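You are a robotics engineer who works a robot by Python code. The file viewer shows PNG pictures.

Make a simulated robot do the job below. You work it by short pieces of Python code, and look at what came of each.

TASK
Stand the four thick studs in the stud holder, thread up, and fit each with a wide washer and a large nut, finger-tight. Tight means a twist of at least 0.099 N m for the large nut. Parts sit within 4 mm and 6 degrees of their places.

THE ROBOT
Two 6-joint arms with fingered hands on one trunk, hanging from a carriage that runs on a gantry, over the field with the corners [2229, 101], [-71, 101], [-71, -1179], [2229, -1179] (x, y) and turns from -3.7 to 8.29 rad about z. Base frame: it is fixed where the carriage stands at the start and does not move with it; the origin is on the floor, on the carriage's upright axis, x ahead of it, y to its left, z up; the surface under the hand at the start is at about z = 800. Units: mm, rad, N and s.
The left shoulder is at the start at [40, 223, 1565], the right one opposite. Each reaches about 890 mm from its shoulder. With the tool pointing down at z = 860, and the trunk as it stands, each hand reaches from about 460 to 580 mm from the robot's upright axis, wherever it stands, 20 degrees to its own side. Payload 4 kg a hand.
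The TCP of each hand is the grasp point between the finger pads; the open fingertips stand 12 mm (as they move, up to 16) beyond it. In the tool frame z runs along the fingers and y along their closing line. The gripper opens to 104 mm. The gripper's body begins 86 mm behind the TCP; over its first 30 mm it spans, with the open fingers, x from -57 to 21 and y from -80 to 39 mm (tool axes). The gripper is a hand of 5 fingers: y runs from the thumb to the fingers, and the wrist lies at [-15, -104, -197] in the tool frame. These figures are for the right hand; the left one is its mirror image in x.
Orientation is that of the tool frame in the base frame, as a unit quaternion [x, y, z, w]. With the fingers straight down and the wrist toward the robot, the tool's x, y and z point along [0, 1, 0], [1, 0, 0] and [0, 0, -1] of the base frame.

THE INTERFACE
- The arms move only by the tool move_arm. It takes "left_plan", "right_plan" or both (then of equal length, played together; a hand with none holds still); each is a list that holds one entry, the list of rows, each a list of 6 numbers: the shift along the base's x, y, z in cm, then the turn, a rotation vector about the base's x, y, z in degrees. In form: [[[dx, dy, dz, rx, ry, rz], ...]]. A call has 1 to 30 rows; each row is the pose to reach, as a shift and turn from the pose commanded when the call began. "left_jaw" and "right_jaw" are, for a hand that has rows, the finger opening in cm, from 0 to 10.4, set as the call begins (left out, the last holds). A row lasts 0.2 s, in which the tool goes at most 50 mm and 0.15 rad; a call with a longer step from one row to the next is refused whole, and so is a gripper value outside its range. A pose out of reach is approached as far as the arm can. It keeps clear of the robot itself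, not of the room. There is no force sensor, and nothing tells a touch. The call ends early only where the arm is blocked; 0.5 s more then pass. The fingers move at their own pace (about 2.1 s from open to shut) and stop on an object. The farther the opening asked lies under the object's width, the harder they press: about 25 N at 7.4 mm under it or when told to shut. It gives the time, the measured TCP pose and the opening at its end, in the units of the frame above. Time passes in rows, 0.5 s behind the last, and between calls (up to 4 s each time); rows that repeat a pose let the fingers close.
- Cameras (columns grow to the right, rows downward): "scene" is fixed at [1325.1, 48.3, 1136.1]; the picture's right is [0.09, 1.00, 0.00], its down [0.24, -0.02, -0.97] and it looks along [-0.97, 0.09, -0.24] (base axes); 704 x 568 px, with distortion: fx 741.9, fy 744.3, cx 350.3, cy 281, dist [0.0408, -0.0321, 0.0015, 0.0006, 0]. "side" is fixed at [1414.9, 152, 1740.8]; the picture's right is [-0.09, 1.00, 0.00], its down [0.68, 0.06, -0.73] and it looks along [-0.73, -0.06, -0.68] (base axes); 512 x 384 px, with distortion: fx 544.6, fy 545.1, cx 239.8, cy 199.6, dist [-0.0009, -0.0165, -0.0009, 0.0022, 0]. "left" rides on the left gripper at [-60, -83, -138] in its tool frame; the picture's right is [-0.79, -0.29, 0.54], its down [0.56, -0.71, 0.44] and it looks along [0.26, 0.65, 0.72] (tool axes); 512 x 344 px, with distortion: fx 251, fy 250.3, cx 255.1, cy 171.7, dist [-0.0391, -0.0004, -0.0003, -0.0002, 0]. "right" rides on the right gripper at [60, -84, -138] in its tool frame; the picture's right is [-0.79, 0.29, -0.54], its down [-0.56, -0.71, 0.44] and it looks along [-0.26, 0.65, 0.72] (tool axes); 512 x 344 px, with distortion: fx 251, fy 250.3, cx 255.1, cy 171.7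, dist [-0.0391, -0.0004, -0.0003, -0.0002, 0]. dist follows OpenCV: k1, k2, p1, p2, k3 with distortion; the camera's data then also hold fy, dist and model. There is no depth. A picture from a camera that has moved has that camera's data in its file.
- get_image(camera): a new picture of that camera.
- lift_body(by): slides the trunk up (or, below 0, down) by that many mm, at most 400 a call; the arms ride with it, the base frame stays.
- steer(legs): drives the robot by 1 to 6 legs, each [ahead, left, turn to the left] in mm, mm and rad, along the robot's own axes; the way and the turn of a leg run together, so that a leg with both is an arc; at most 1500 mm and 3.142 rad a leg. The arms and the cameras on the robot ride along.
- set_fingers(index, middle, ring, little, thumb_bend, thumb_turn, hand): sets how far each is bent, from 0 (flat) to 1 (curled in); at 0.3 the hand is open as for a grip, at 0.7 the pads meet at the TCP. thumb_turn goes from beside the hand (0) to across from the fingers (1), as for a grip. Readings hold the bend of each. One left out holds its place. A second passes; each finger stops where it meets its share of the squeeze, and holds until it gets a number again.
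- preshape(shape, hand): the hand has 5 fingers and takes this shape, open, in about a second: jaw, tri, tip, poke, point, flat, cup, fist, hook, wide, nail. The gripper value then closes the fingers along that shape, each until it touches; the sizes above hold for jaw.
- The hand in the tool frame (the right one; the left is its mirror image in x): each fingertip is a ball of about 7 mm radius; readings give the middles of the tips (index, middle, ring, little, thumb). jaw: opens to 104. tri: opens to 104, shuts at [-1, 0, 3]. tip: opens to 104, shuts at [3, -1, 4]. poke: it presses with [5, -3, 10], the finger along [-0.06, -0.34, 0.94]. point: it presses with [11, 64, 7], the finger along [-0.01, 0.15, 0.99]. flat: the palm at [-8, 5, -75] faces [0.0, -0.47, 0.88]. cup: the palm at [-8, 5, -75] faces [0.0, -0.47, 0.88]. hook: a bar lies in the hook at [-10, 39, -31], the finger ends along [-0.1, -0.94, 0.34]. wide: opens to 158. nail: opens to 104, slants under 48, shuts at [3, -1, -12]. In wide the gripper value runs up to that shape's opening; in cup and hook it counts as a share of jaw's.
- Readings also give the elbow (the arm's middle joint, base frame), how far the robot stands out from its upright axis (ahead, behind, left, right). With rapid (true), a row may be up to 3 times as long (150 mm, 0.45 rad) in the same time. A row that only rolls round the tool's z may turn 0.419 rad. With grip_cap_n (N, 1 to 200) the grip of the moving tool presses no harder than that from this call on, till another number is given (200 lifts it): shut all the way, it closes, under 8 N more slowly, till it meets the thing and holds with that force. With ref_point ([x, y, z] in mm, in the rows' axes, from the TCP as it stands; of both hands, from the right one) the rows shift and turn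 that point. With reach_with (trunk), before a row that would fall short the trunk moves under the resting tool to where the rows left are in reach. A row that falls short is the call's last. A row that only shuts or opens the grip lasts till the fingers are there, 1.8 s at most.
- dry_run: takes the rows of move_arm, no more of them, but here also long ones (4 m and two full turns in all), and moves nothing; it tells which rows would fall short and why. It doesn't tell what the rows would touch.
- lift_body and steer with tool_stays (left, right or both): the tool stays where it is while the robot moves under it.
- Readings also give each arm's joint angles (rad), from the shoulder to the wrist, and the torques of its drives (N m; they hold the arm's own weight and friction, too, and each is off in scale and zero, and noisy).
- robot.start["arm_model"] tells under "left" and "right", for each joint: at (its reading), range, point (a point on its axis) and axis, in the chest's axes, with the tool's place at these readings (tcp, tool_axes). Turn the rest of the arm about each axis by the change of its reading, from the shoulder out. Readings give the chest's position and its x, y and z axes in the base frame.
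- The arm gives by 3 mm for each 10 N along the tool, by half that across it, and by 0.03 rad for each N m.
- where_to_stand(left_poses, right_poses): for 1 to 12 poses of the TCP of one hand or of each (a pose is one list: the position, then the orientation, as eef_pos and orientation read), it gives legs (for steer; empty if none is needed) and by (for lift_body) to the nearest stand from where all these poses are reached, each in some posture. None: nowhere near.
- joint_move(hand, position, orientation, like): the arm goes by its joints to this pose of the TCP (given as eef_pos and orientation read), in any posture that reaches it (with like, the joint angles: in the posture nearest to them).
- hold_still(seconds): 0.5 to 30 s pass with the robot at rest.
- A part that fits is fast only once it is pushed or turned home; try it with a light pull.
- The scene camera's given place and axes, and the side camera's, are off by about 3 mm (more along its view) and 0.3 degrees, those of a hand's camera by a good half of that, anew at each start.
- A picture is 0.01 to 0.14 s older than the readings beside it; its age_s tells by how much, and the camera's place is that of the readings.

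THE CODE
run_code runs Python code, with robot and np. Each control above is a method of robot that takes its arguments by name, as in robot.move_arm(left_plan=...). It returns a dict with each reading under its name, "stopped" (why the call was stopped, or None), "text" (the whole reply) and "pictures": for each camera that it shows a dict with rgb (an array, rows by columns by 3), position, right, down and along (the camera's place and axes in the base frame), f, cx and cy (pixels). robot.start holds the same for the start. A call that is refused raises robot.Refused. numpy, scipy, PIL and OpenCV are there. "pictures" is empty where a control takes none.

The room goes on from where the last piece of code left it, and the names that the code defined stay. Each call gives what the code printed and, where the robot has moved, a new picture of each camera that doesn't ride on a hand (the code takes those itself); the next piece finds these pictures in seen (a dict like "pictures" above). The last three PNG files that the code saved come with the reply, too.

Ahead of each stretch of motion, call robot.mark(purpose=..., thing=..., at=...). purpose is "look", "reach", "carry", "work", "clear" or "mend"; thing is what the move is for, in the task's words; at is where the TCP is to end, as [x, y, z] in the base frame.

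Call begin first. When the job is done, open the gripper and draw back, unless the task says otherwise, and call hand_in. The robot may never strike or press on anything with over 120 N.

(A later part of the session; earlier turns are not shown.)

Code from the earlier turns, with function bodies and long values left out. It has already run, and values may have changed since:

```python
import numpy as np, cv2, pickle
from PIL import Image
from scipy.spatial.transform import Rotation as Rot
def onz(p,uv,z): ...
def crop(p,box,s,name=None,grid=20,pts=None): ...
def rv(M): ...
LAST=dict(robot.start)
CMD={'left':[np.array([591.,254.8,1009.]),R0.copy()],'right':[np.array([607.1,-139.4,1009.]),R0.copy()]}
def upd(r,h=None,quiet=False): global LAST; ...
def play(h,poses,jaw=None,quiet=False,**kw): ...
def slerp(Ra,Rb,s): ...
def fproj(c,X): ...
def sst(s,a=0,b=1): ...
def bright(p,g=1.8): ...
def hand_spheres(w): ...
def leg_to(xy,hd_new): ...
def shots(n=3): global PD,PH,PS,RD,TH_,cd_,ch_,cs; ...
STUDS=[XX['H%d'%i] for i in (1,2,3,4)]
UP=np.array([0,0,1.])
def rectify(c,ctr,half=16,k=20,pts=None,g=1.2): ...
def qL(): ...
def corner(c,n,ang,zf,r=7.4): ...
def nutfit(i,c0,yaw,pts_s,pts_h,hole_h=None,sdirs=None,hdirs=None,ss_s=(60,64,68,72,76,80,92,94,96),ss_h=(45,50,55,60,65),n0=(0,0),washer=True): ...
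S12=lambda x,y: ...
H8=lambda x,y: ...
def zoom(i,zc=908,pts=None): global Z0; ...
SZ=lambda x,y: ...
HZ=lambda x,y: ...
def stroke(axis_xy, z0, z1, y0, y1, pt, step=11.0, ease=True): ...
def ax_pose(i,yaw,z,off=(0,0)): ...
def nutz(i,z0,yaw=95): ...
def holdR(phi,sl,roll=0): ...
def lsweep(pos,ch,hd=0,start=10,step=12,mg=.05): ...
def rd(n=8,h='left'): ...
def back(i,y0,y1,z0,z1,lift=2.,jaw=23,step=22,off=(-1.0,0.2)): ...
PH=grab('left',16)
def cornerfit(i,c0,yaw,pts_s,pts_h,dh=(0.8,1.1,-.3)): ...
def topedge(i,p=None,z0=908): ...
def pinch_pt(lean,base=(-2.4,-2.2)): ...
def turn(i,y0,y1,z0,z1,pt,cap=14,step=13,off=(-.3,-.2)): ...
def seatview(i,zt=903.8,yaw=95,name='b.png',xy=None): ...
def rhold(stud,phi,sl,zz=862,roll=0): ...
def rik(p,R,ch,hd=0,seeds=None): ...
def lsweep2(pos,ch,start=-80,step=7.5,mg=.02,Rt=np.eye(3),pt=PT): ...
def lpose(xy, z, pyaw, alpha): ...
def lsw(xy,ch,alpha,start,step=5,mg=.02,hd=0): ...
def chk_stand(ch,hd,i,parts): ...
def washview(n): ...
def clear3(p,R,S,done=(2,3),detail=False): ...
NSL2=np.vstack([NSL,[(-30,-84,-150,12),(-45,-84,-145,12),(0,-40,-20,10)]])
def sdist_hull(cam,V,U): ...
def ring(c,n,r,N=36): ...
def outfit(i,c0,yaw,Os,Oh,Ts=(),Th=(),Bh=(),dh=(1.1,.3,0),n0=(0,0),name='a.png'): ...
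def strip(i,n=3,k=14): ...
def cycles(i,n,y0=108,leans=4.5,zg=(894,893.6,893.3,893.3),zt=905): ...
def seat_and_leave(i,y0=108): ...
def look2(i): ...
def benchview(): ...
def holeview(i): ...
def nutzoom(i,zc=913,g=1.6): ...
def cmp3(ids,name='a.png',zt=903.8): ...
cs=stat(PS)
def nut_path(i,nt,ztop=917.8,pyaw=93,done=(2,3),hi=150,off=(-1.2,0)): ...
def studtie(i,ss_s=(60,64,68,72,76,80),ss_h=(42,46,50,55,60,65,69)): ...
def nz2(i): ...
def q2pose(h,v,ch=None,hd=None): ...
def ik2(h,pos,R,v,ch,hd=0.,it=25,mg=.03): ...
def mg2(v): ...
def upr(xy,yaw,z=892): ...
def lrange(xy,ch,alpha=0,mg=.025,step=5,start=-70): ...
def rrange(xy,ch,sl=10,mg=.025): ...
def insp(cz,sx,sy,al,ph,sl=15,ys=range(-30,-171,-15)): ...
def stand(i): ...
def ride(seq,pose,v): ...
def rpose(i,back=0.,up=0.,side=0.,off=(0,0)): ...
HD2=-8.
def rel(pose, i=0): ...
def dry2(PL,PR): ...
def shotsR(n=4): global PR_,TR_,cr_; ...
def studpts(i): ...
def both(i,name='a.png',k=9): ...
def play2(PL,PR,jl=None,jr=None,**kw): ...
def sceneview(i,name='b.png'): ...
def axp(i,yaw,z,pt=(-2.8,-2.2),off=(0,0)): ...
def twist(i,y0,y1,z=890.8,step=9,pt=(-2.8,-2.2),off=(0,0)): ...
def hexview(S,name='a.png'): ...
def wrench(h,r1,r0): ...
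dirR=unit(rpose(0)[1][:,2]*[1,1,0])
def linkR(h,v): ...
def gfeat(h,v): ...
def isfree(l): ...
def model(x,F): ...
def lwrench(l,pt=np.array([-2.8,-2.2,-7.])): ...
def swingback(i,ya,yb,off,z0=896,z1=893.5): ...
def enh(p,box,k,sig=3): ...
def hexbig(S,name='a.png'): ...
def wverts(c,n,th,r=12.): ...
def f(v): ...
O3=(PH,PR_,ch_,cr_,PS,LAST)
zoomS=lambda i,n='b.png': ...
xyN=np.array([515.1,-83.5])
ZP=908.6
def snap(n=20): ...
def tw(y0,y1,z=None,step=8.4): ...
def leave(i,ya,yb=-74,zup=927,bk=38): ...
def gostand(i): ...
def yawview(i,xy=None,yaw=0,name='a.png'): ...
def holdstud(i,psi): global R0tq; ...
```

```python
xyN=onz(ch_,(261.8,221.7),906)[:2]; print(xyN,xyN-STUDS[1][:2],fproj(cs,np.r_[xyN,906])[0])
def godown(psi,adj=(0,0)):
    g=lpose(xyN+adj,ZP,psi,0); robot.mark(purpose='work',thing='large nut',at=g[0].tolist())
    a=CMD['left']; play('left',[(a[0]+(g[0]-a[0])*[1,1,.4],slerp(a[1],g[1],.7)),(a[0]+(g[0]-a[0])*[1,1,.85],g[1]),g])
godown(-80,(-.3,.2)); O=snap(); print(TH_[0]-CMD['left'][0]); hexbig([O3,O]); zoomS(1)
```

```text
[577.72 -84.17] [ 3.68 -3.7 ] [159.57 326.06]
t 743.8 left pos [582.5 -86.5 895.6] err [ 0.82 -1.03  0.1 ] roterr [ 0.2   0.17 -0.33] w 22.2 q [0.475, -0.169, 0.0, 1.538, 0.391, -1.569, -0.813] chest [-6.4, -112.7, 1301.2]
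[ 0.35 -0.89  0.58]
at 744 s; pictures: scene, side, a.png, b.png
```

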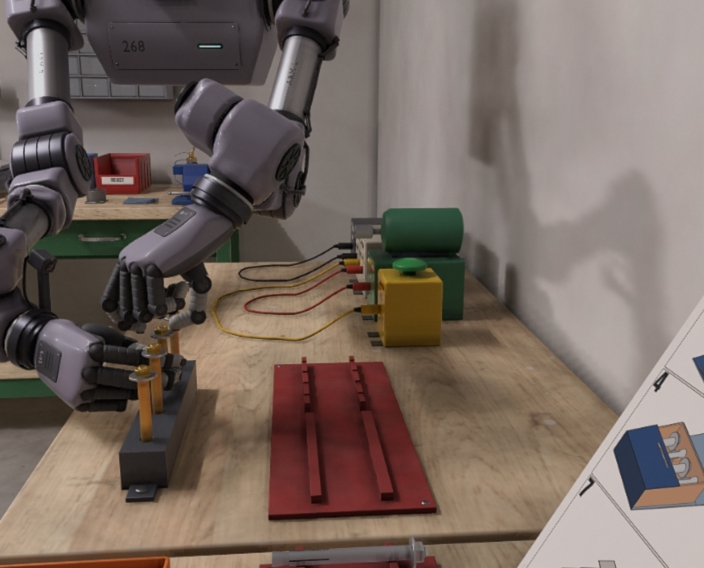

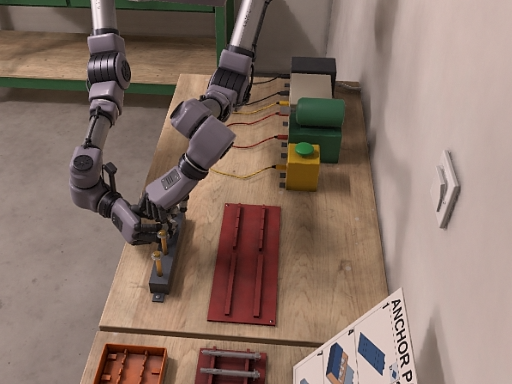

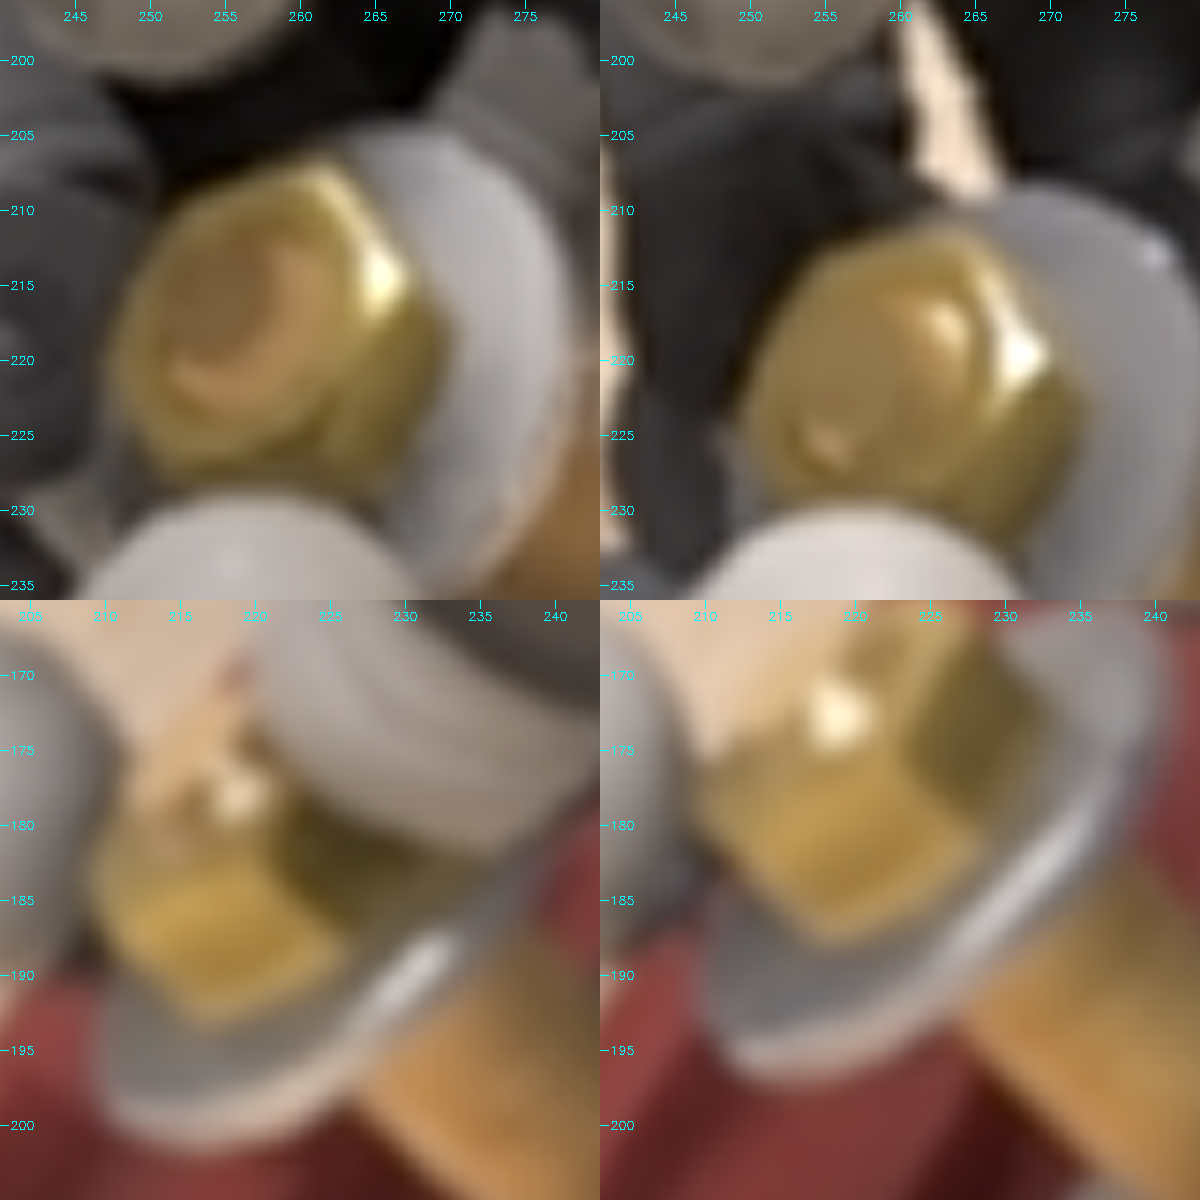

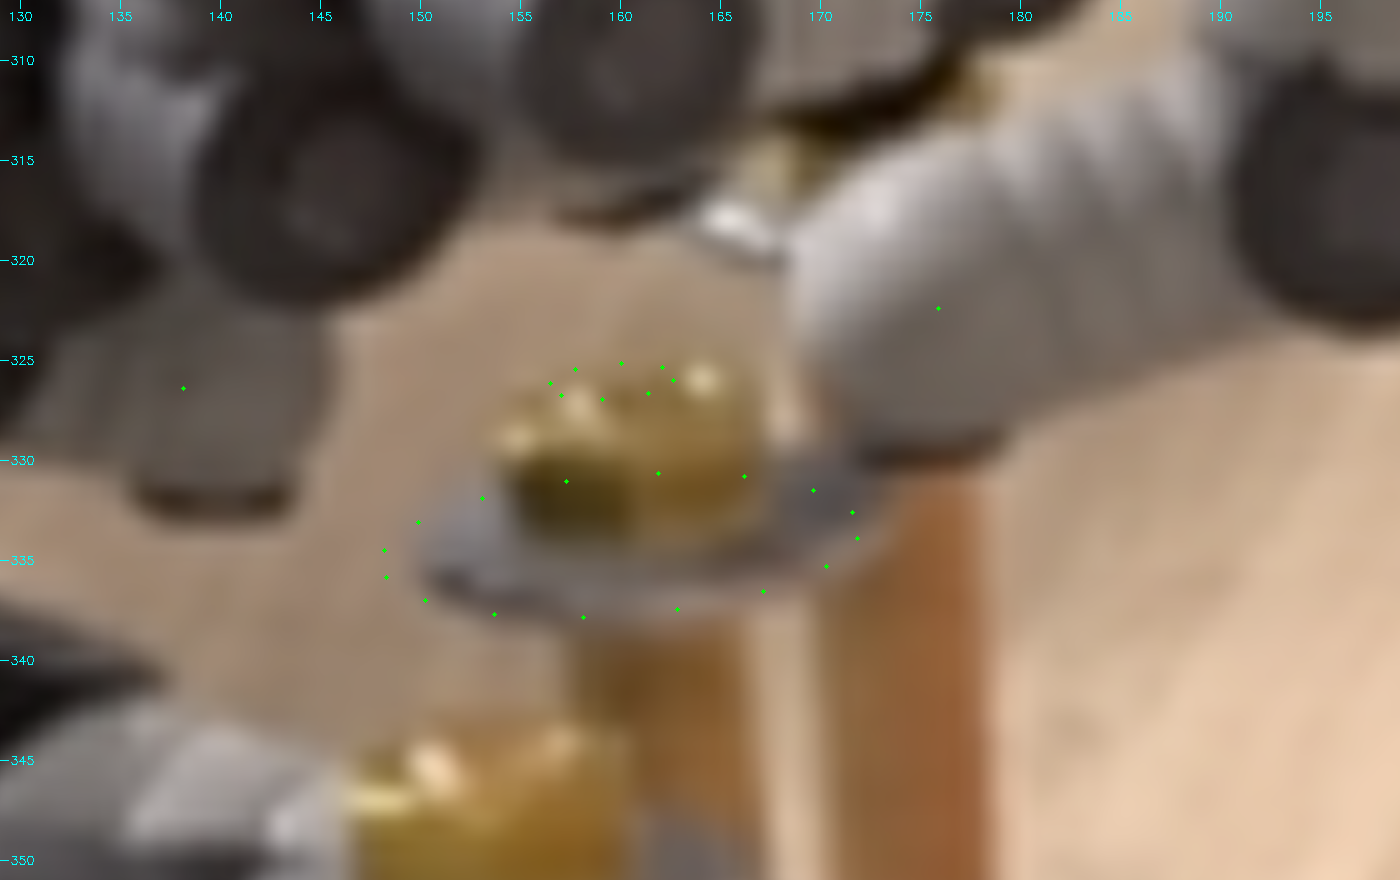

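```python
xyN=np.array([576.7,-83.0]); g=lpose(xyN,ZP,-80,0)
play('left',[g]*4,jaw=0); print(lwrench(LAST),LAST['left_fingertips'][0],LAST['left_fingertips'][4])
S0=snap(12)
w=lwrench(LAST)
if LAST['left_gripper_width']<10 and np.hypot(*w[0][:2])<5:
    tw(-80,-120,z=ZP-1.2); S1=snap(); hexbig([S0,S1])
else: hexbig([O,S0]); zoomS(1)
```

```text
t 745.1 left pos [581.2 -84.6 895.8] err [ 0.24 -0.1   0.3 ] roterr [ 0.12  0.04 -0.22] w 8.3 q [0.471, -0.169, 0.0, 1.543, 0.393, -1.571, -0.812] chest [-6.3, -112.8, 1301.2]
(array([-1. , -1.4,  0.8]), np.float64(0.071), np.float64(0.043), array([ 1.3, -0.8, -1.4, -0.3, -0.3,  0. ])) [-6.9, 8.1, -11.9] [-0.6, -15.0, -14.1]
t 746.6 left pos [580.5 -88.4 896.6] err [ 1.5  -1.51  2.3 ] roterr [-0.04 -0.14  0.29] w 6.9 q [0.71, -0.105, 0.0, 1.178, 0.649, -1.841, -1.375] chest [-5.9, -113.0, 1301.2]
(array([-2.9, -2. ,  4.7]), np.float64(-0.109), np.float64(0.042), array([-0.2, -1.7,  0.8, -0.7, -0.1, -0. ])) [-7.5, 7.6, -10.3] [-0.6, -14.6, -13.0]
at 747 s; pictures: scene, side, a.png
```

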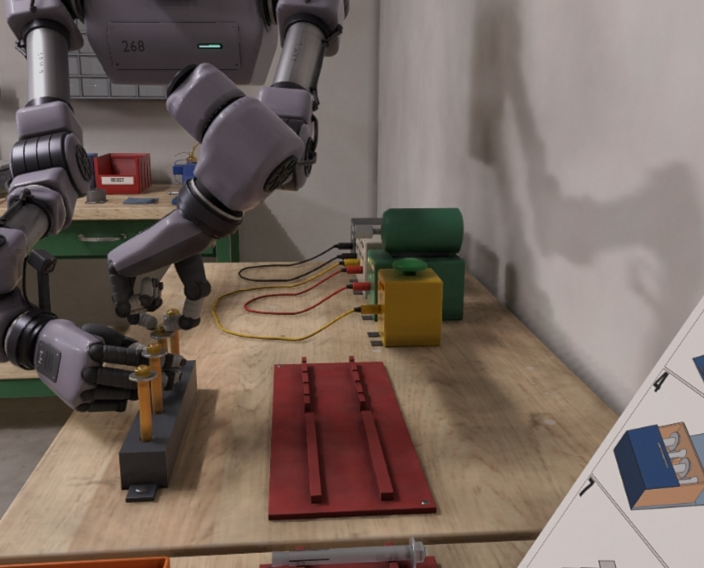

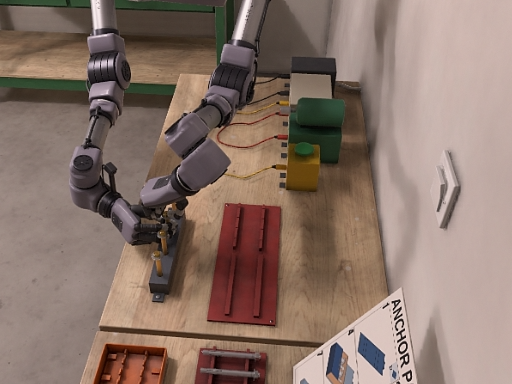

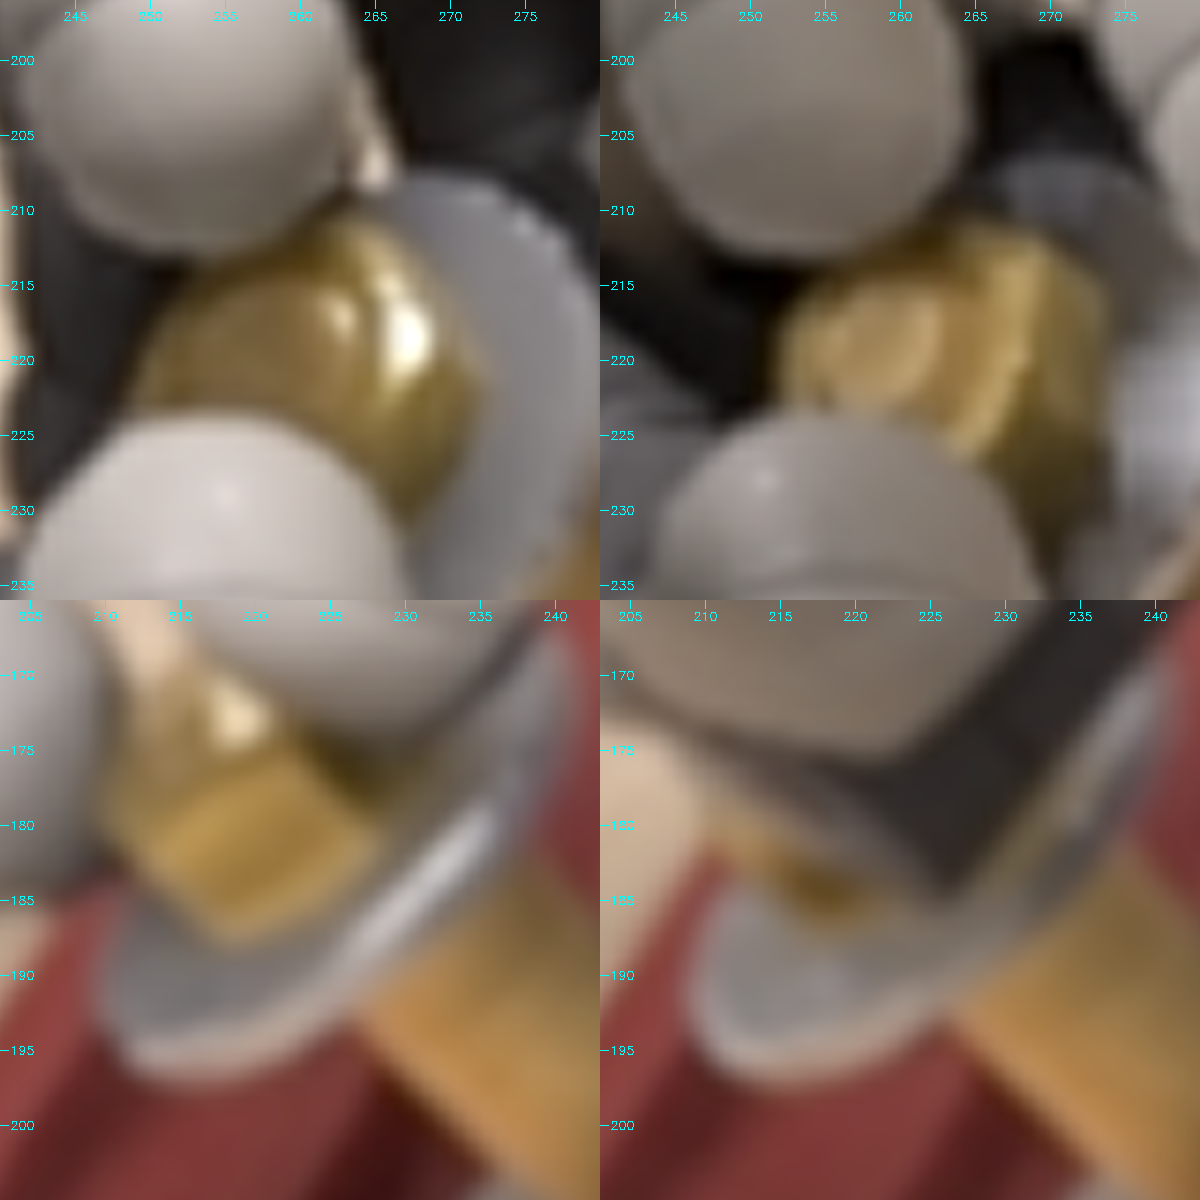

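```python
def rect2(S,xy,z=901.5,k=22,hw=13):
    p,c=S[0],S[2]; g=np.arange(-hw,hw,1/k); X,Y=np.meshgrid(xy[0]+g,xy[1]-g); uv=fproj(c,np.c_[X.ravel(),Y.ravel(),np.full(X.size,z)]).reshape(*X.shape,2).astype(np.float32)
    im=cv2.remap(bright(p,1.3)['rgb'].astype(np.uint8),uv[...,0],uv[...,1],cv2.INTER_CUBIC); m=len(g)//2
    for a in range(0,360,10):
        q=(int(m+k*11.5*np.cos(np.radians(a))),int(m-k*11.5*np.sin(np.radians(a)))); cv2.circle(im,q,3 if a%30==0 else 1,(0,255,0),-1)
    cv2.circle(im,(m,m),2,(0,255,0),-1); return im
S1b=snap(40)
Image.fromarray(np.hstack([rect2(s,xyN+[.3,0],899) for s in (O,S0,S1b)])).save('a.png'); zoomS(1)
```

```text
at 747 s; pictures: a.png, b.png
```

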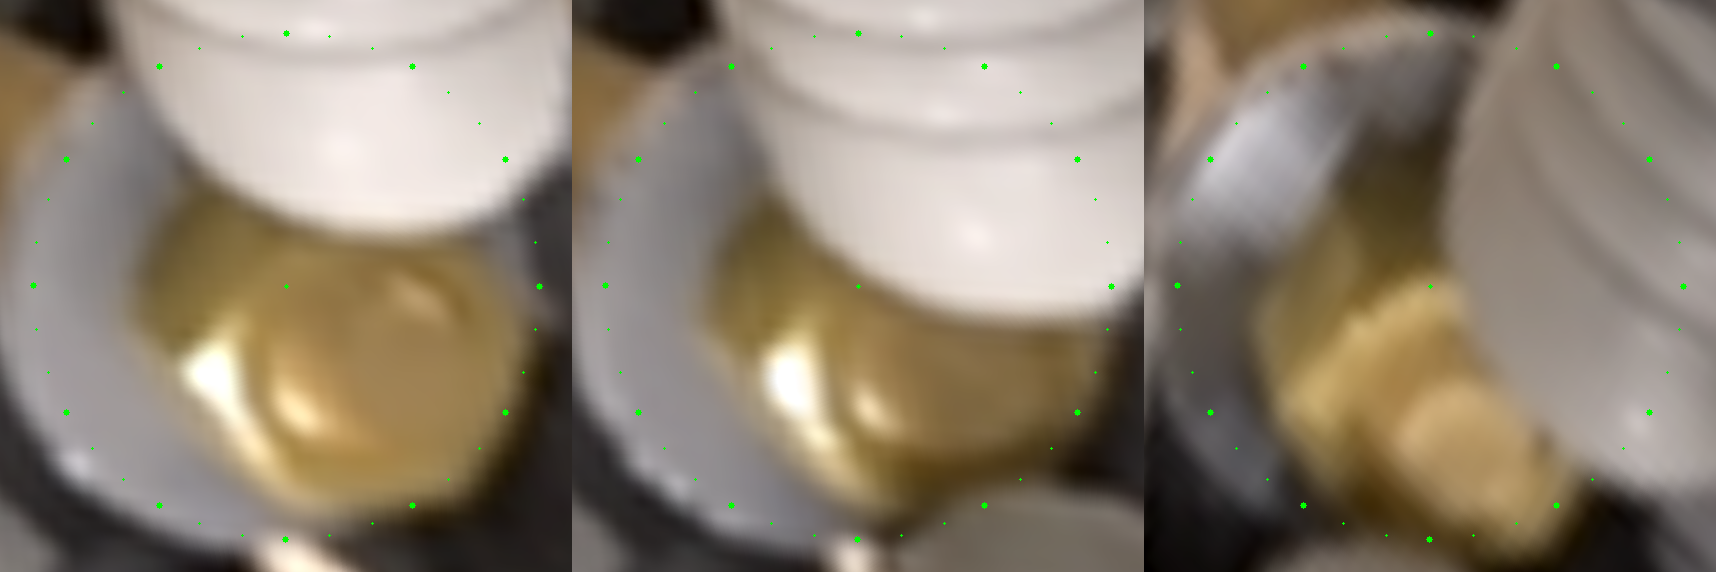

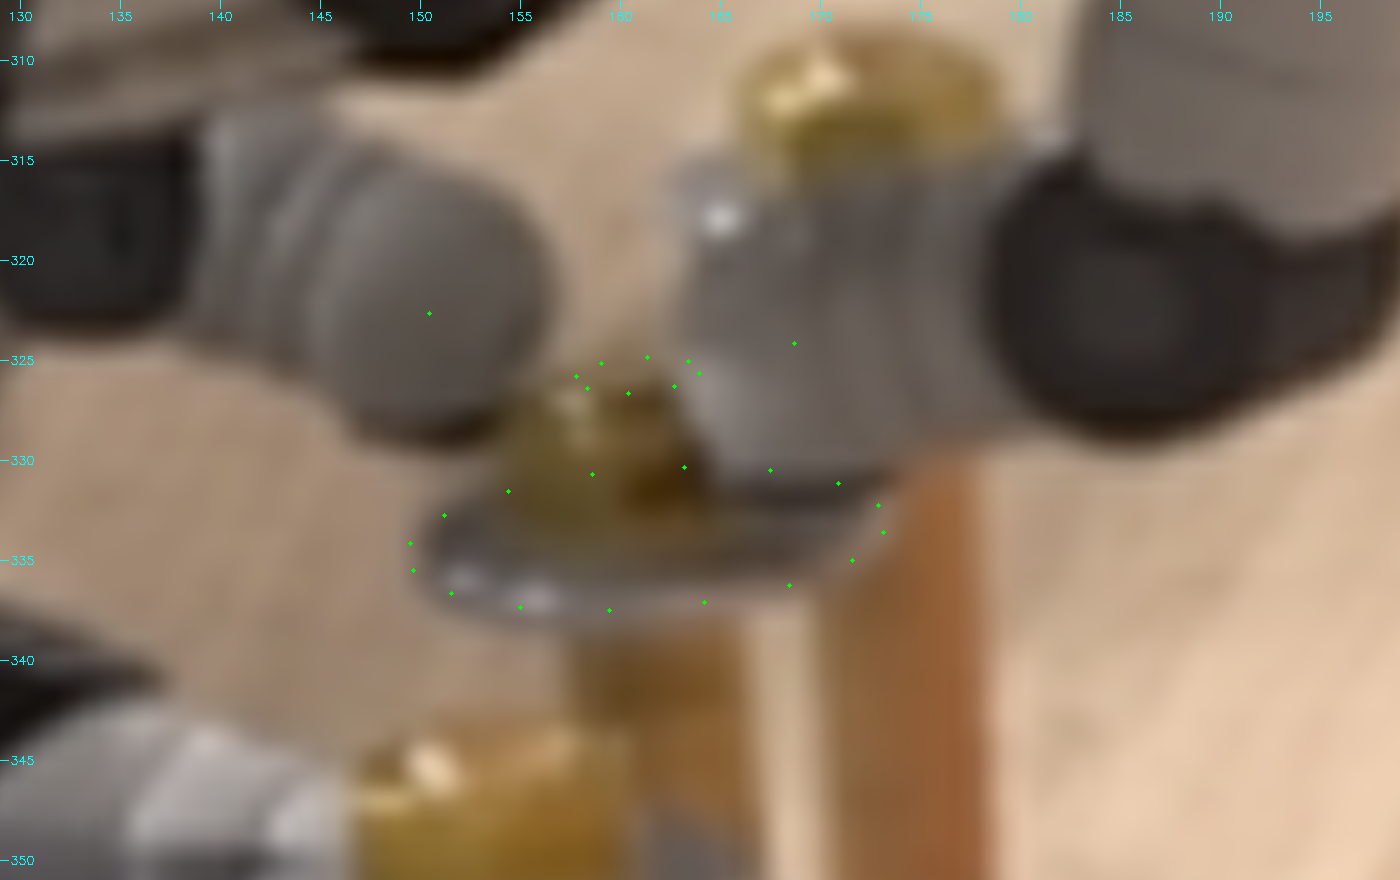

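```python
def regrip(ya,yb):
    a=CMD['left']; n=max(2,int(np.ceil(abs(yb-ya)/8.3)))
    play('left',[(a[0]+[0,0,1.2],a[1])]+[lpose(xyN,ZP+1.5*np.sin(np.pi*k/n),ya+(yb-ya)*k/n,0) for k in range(1,n+1)],jaw=22)
xyN=np.array([576.6,-83.3]); regrip(-120,-88)
O2=snap(30); print(TH_[0]-CMD['left'][0]); hexbig([O3,O,O2]); Image.fromarray(np.hstack([rect2(s,xyN+[.3,0],903.5) for s in (O,O2)])).save('b.png')
```

```text
t 748.1 left pos [581.6 -85.5 896.7] err [ 0.99 -0.12  1.2 ] roterr [-0.04  0.13  0.16] w 22.5 q [0.511, -0.143, 0.0, 1.492, 0.475, -1.623, -0.915] chest [-6.3, -112.8, 1301.2]
[ 0.73 -0.71  1.49]
at 748 s; pictures: scene, side, a.png, b.png
```

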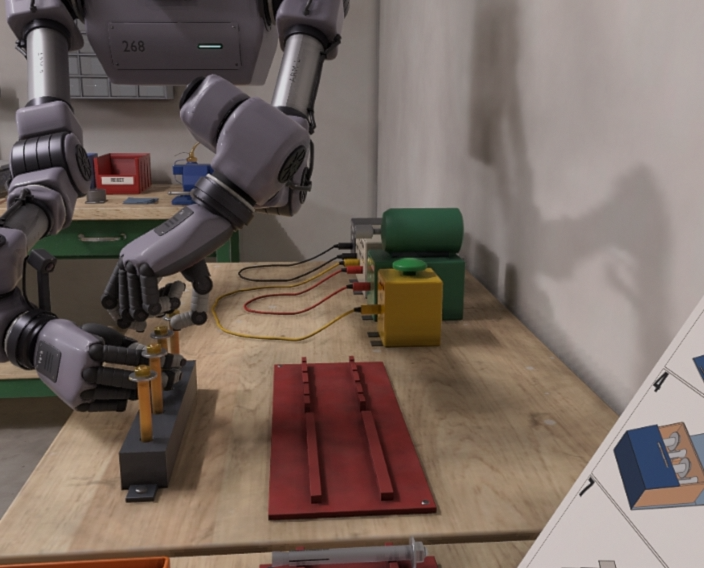

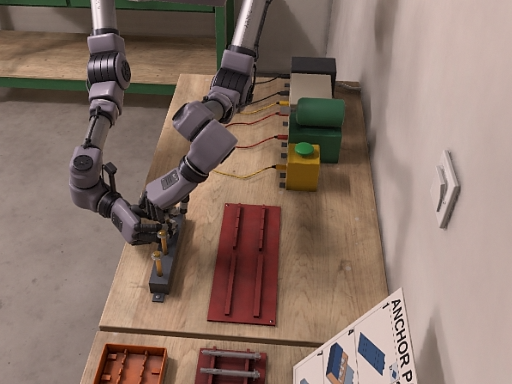

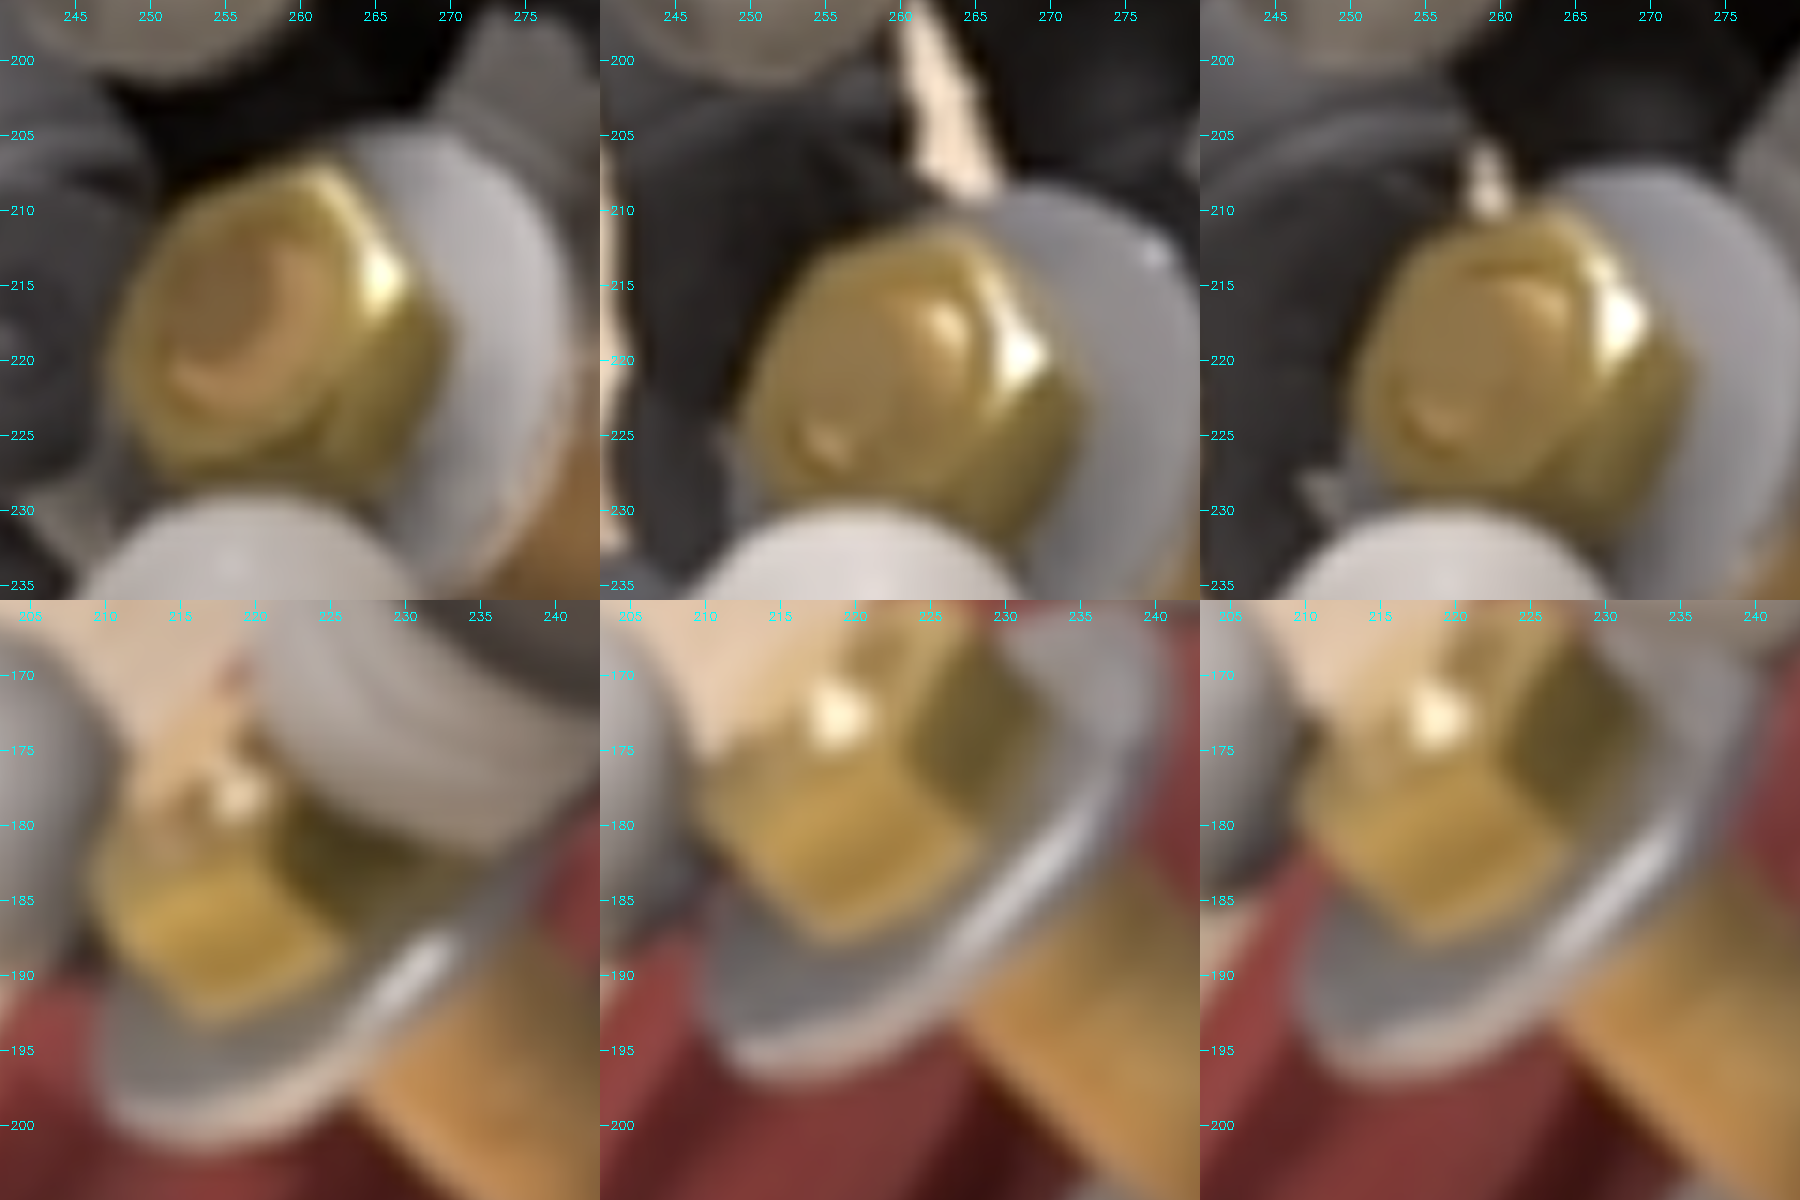

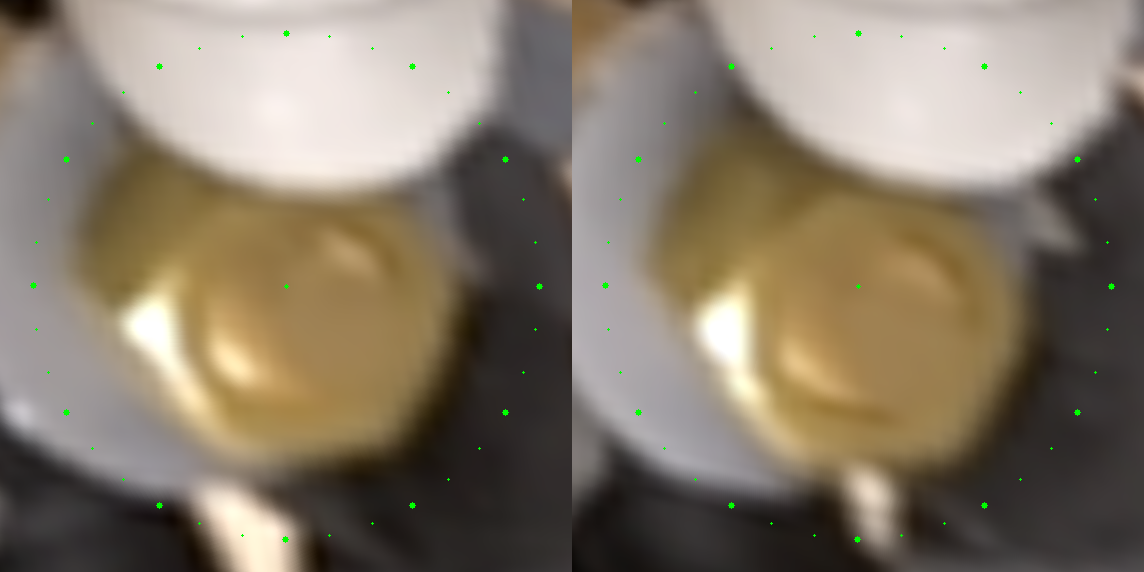

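```python
xyN=np.array([575.8,-83.0]); g=lpose(xyN,ZP-1.2,-88,0)
play('left',[g]*4,jaw=0); print(lwrench(LAST),LAST['left_fingertips'][0],LAST['left_fingertips'][4])
SS=[snap(12)]
for k in range(2):
    tw(-88-12*k,-100-12*k,z=ZP-2.2-.5*k); SS.append(snap(12))
    if lwrench(LAST)[1]<-.21: break
hexbig(SS)
```

```text
t 749.3 left pos [579.5 -85.7 895.9] err [-0.31 -0.62  1.6 ] roterr [0.07 0.15 0.04] w 8.1 q [0.508, -0.143, 0.0, 1.494, 0.473, -1.623, -0.918] chest [-6.4, -112.8, 1301.2]
(array([ 0.9, -0.5,  1. ]), np.float64(0.003), np.float64(0.042), array([ 0.5, -0.5, -0.5, -0.2, -0.1,  0. ])) [-7.5, 7.7, -11.6] [-0.6, -15.1, -13.0]
t 750.2 left pos [580.3 -85.9 895.2] err [ 1.01 -0.03  1.9 ] roterr [ 0.16 -0.06  0.27] w 6.7 q [0.576, -0.117, 0.0, 1.396, 0.569, -1.707, -1.079] chest [-6.2, -113.0, 1301.2]
(array([ 0.4, -2.4,  3.8]), np.float64(-0.099), np.float64(0.042), array([ 0.5, -0.8, -0.5, -0.3, -0.1,  0. ])) [-7.5, 7.7, -11.6] [-1.4, -13.8, -12.7]
t 751.1 left pos [579.6 -86.8 896. ] err [ 0.98 -0.27  3.2 ] roterr [ 0.17 -0.16  0.68] w 6.6 q [0.649, -0.105, 0.0, 1.278, 0.627, -1.787, -1.246] chest [-6.0, -112.8, 1301.2]
(array([-2. , -0.7,  4.6]), np.float64(-0.197), np.float64(0.042), array([ 0.3, -2. ,  0. , -0.8, -0.1, -0. ])) [-7.3, 8.1, -10.4] [-0.4, -15.4, -12.1]
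at 751 s; pictures: scene, side, a.png
```

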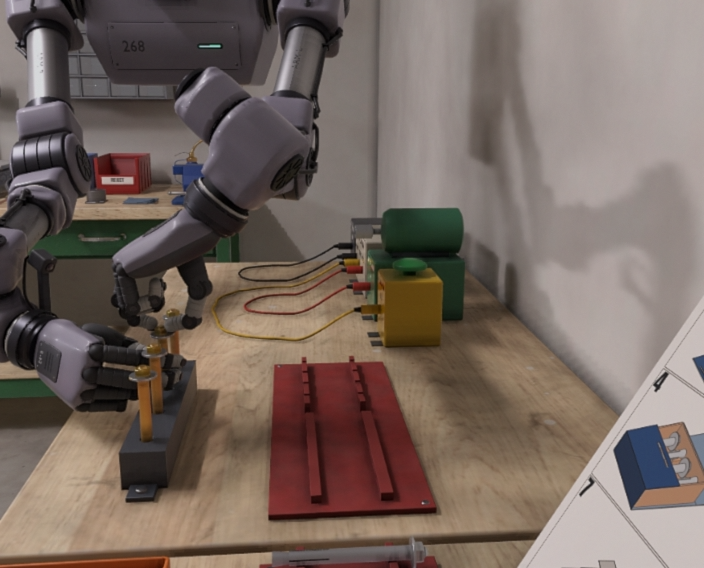

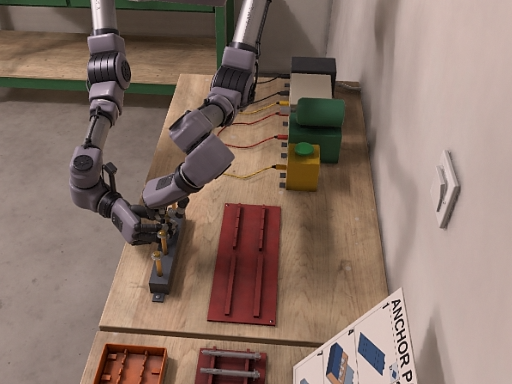

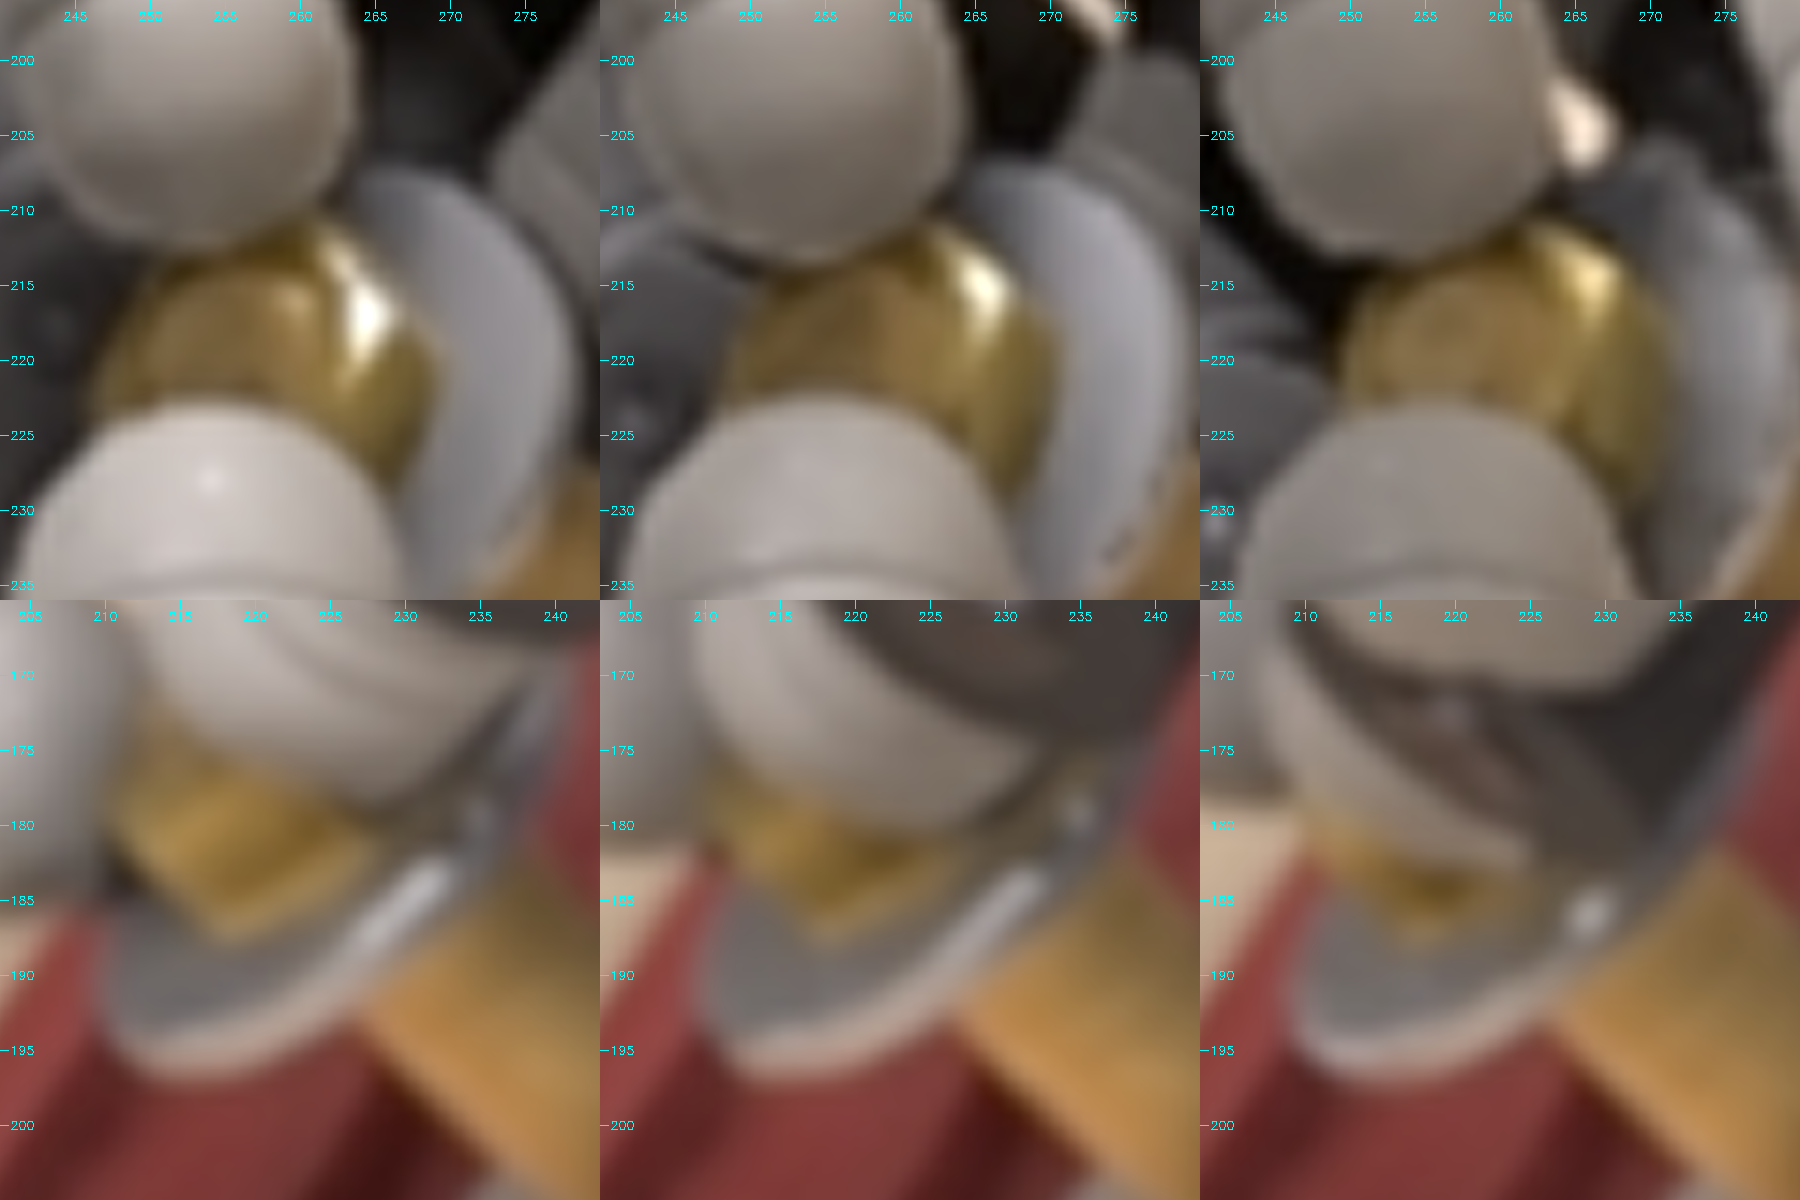

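```python
xyN=xyN+[.5,0]; tw(-112,-120,z=ZP-3.2); SS.append(snap(12)); hexbig(SS[1:])
```

```text
t 751.7 left pos [580.2 -87.6 895.7] err [ 1.6  -0.71  3.4 ] roterr [-0.03 -0.03  0.29] w 6.2 q [0.709, -0.103, 0.0, 1.176, 0.651, -1.84, -1.374] chest [-6.3, -112.7, 1301.2]
(array([ 1.9, -0.4,  7.3]), np.float64(-0.272), np.float64(0.042), array([ 0.2,  0.1, -0.4,  0. , -0. ,  0. ])) [-7.3, 8.1, -10.4] [-0.4, -15.4, -12.1]
at 752 s; pictures: scene, side, a.png
```

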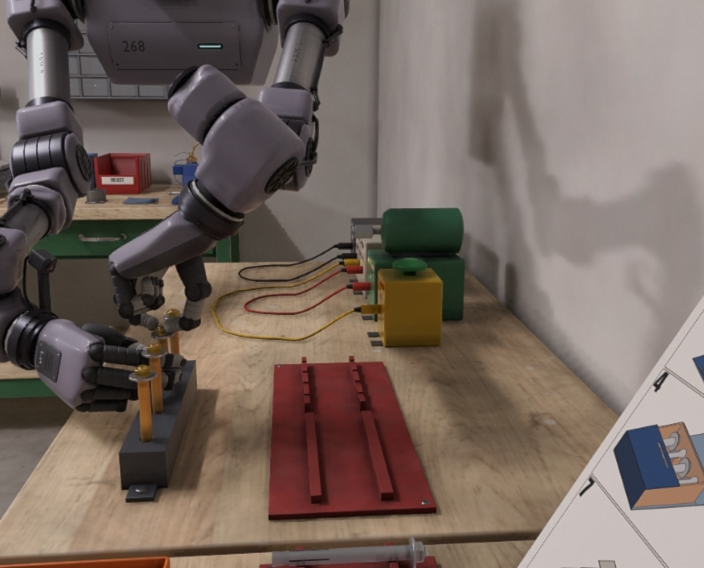

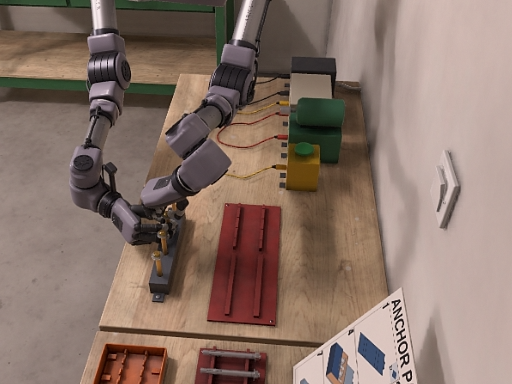

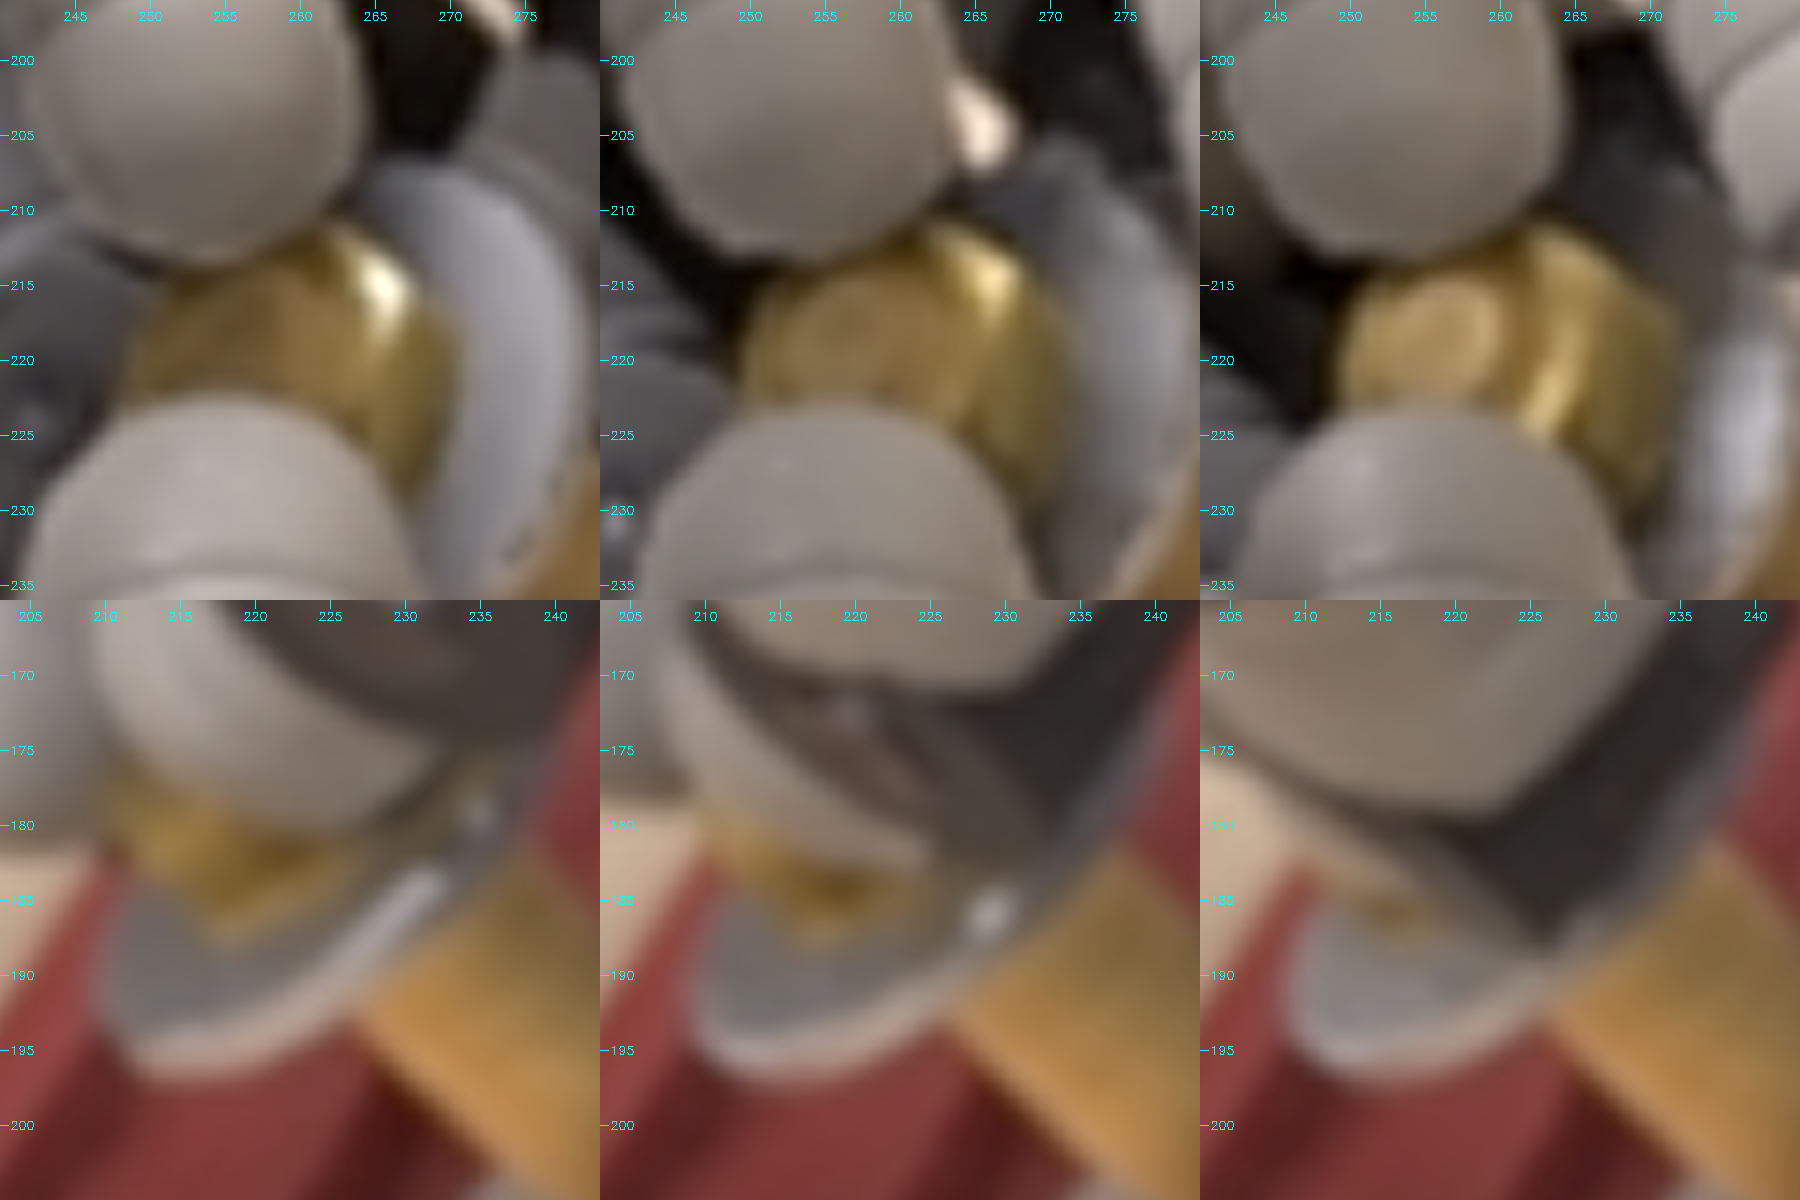

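```python
leave(1,-120,yb=-88)
shots(3); print(clear3(*CMD['right'],hand_spheres(24),(0,1,2,3),True),clear3(*CMD['left'],NSL2,(0,1,2,3),True))
if LAST['right_gripper_width']>18 and LAST['right_eef_pos'][1]<-112:
    gostand(2); yawview(2,yaw=35)
```

```text
t 754.3 left pos [578.1 -83.4 914.2] err [ 0.05 -0.86  0.3 ] roterr [ 0.07  0.15 -0.07] w 22.3 q [0.511, -0.134, 0.0, 1.553, 0.487, -1.681, -0.888] chest [-5.4, -115.3, 1300.7]
t 754.3 right pos [ 582.4 -116.3  872.1] err [ 1.27  0.63 -0.93] roterr [ 0.11 -0.05  0.  ] w 23.1 q [0.576, -0.171, 0.0, 0.88, 1.246, -1.119, -0.178] chest [-5.4, -115.3, 1300.7]
(np.float64(21.2), np.int64(4), [-10.0, 19.0, 3.0]) (np.float64(13.8), np.int64(1), [-0.0, -12.0, -13.0])
[58.52241725569089, 9.5904005325927, -7.683187085000265e-05] [52.9, -112.5, 1300.8] [53.8, -116.1, -0.139]
[-1.13 -0.11  1.02] [-0.18  0.46  0.3 ]
at 756 s; pictures: scene, side, a.png
```

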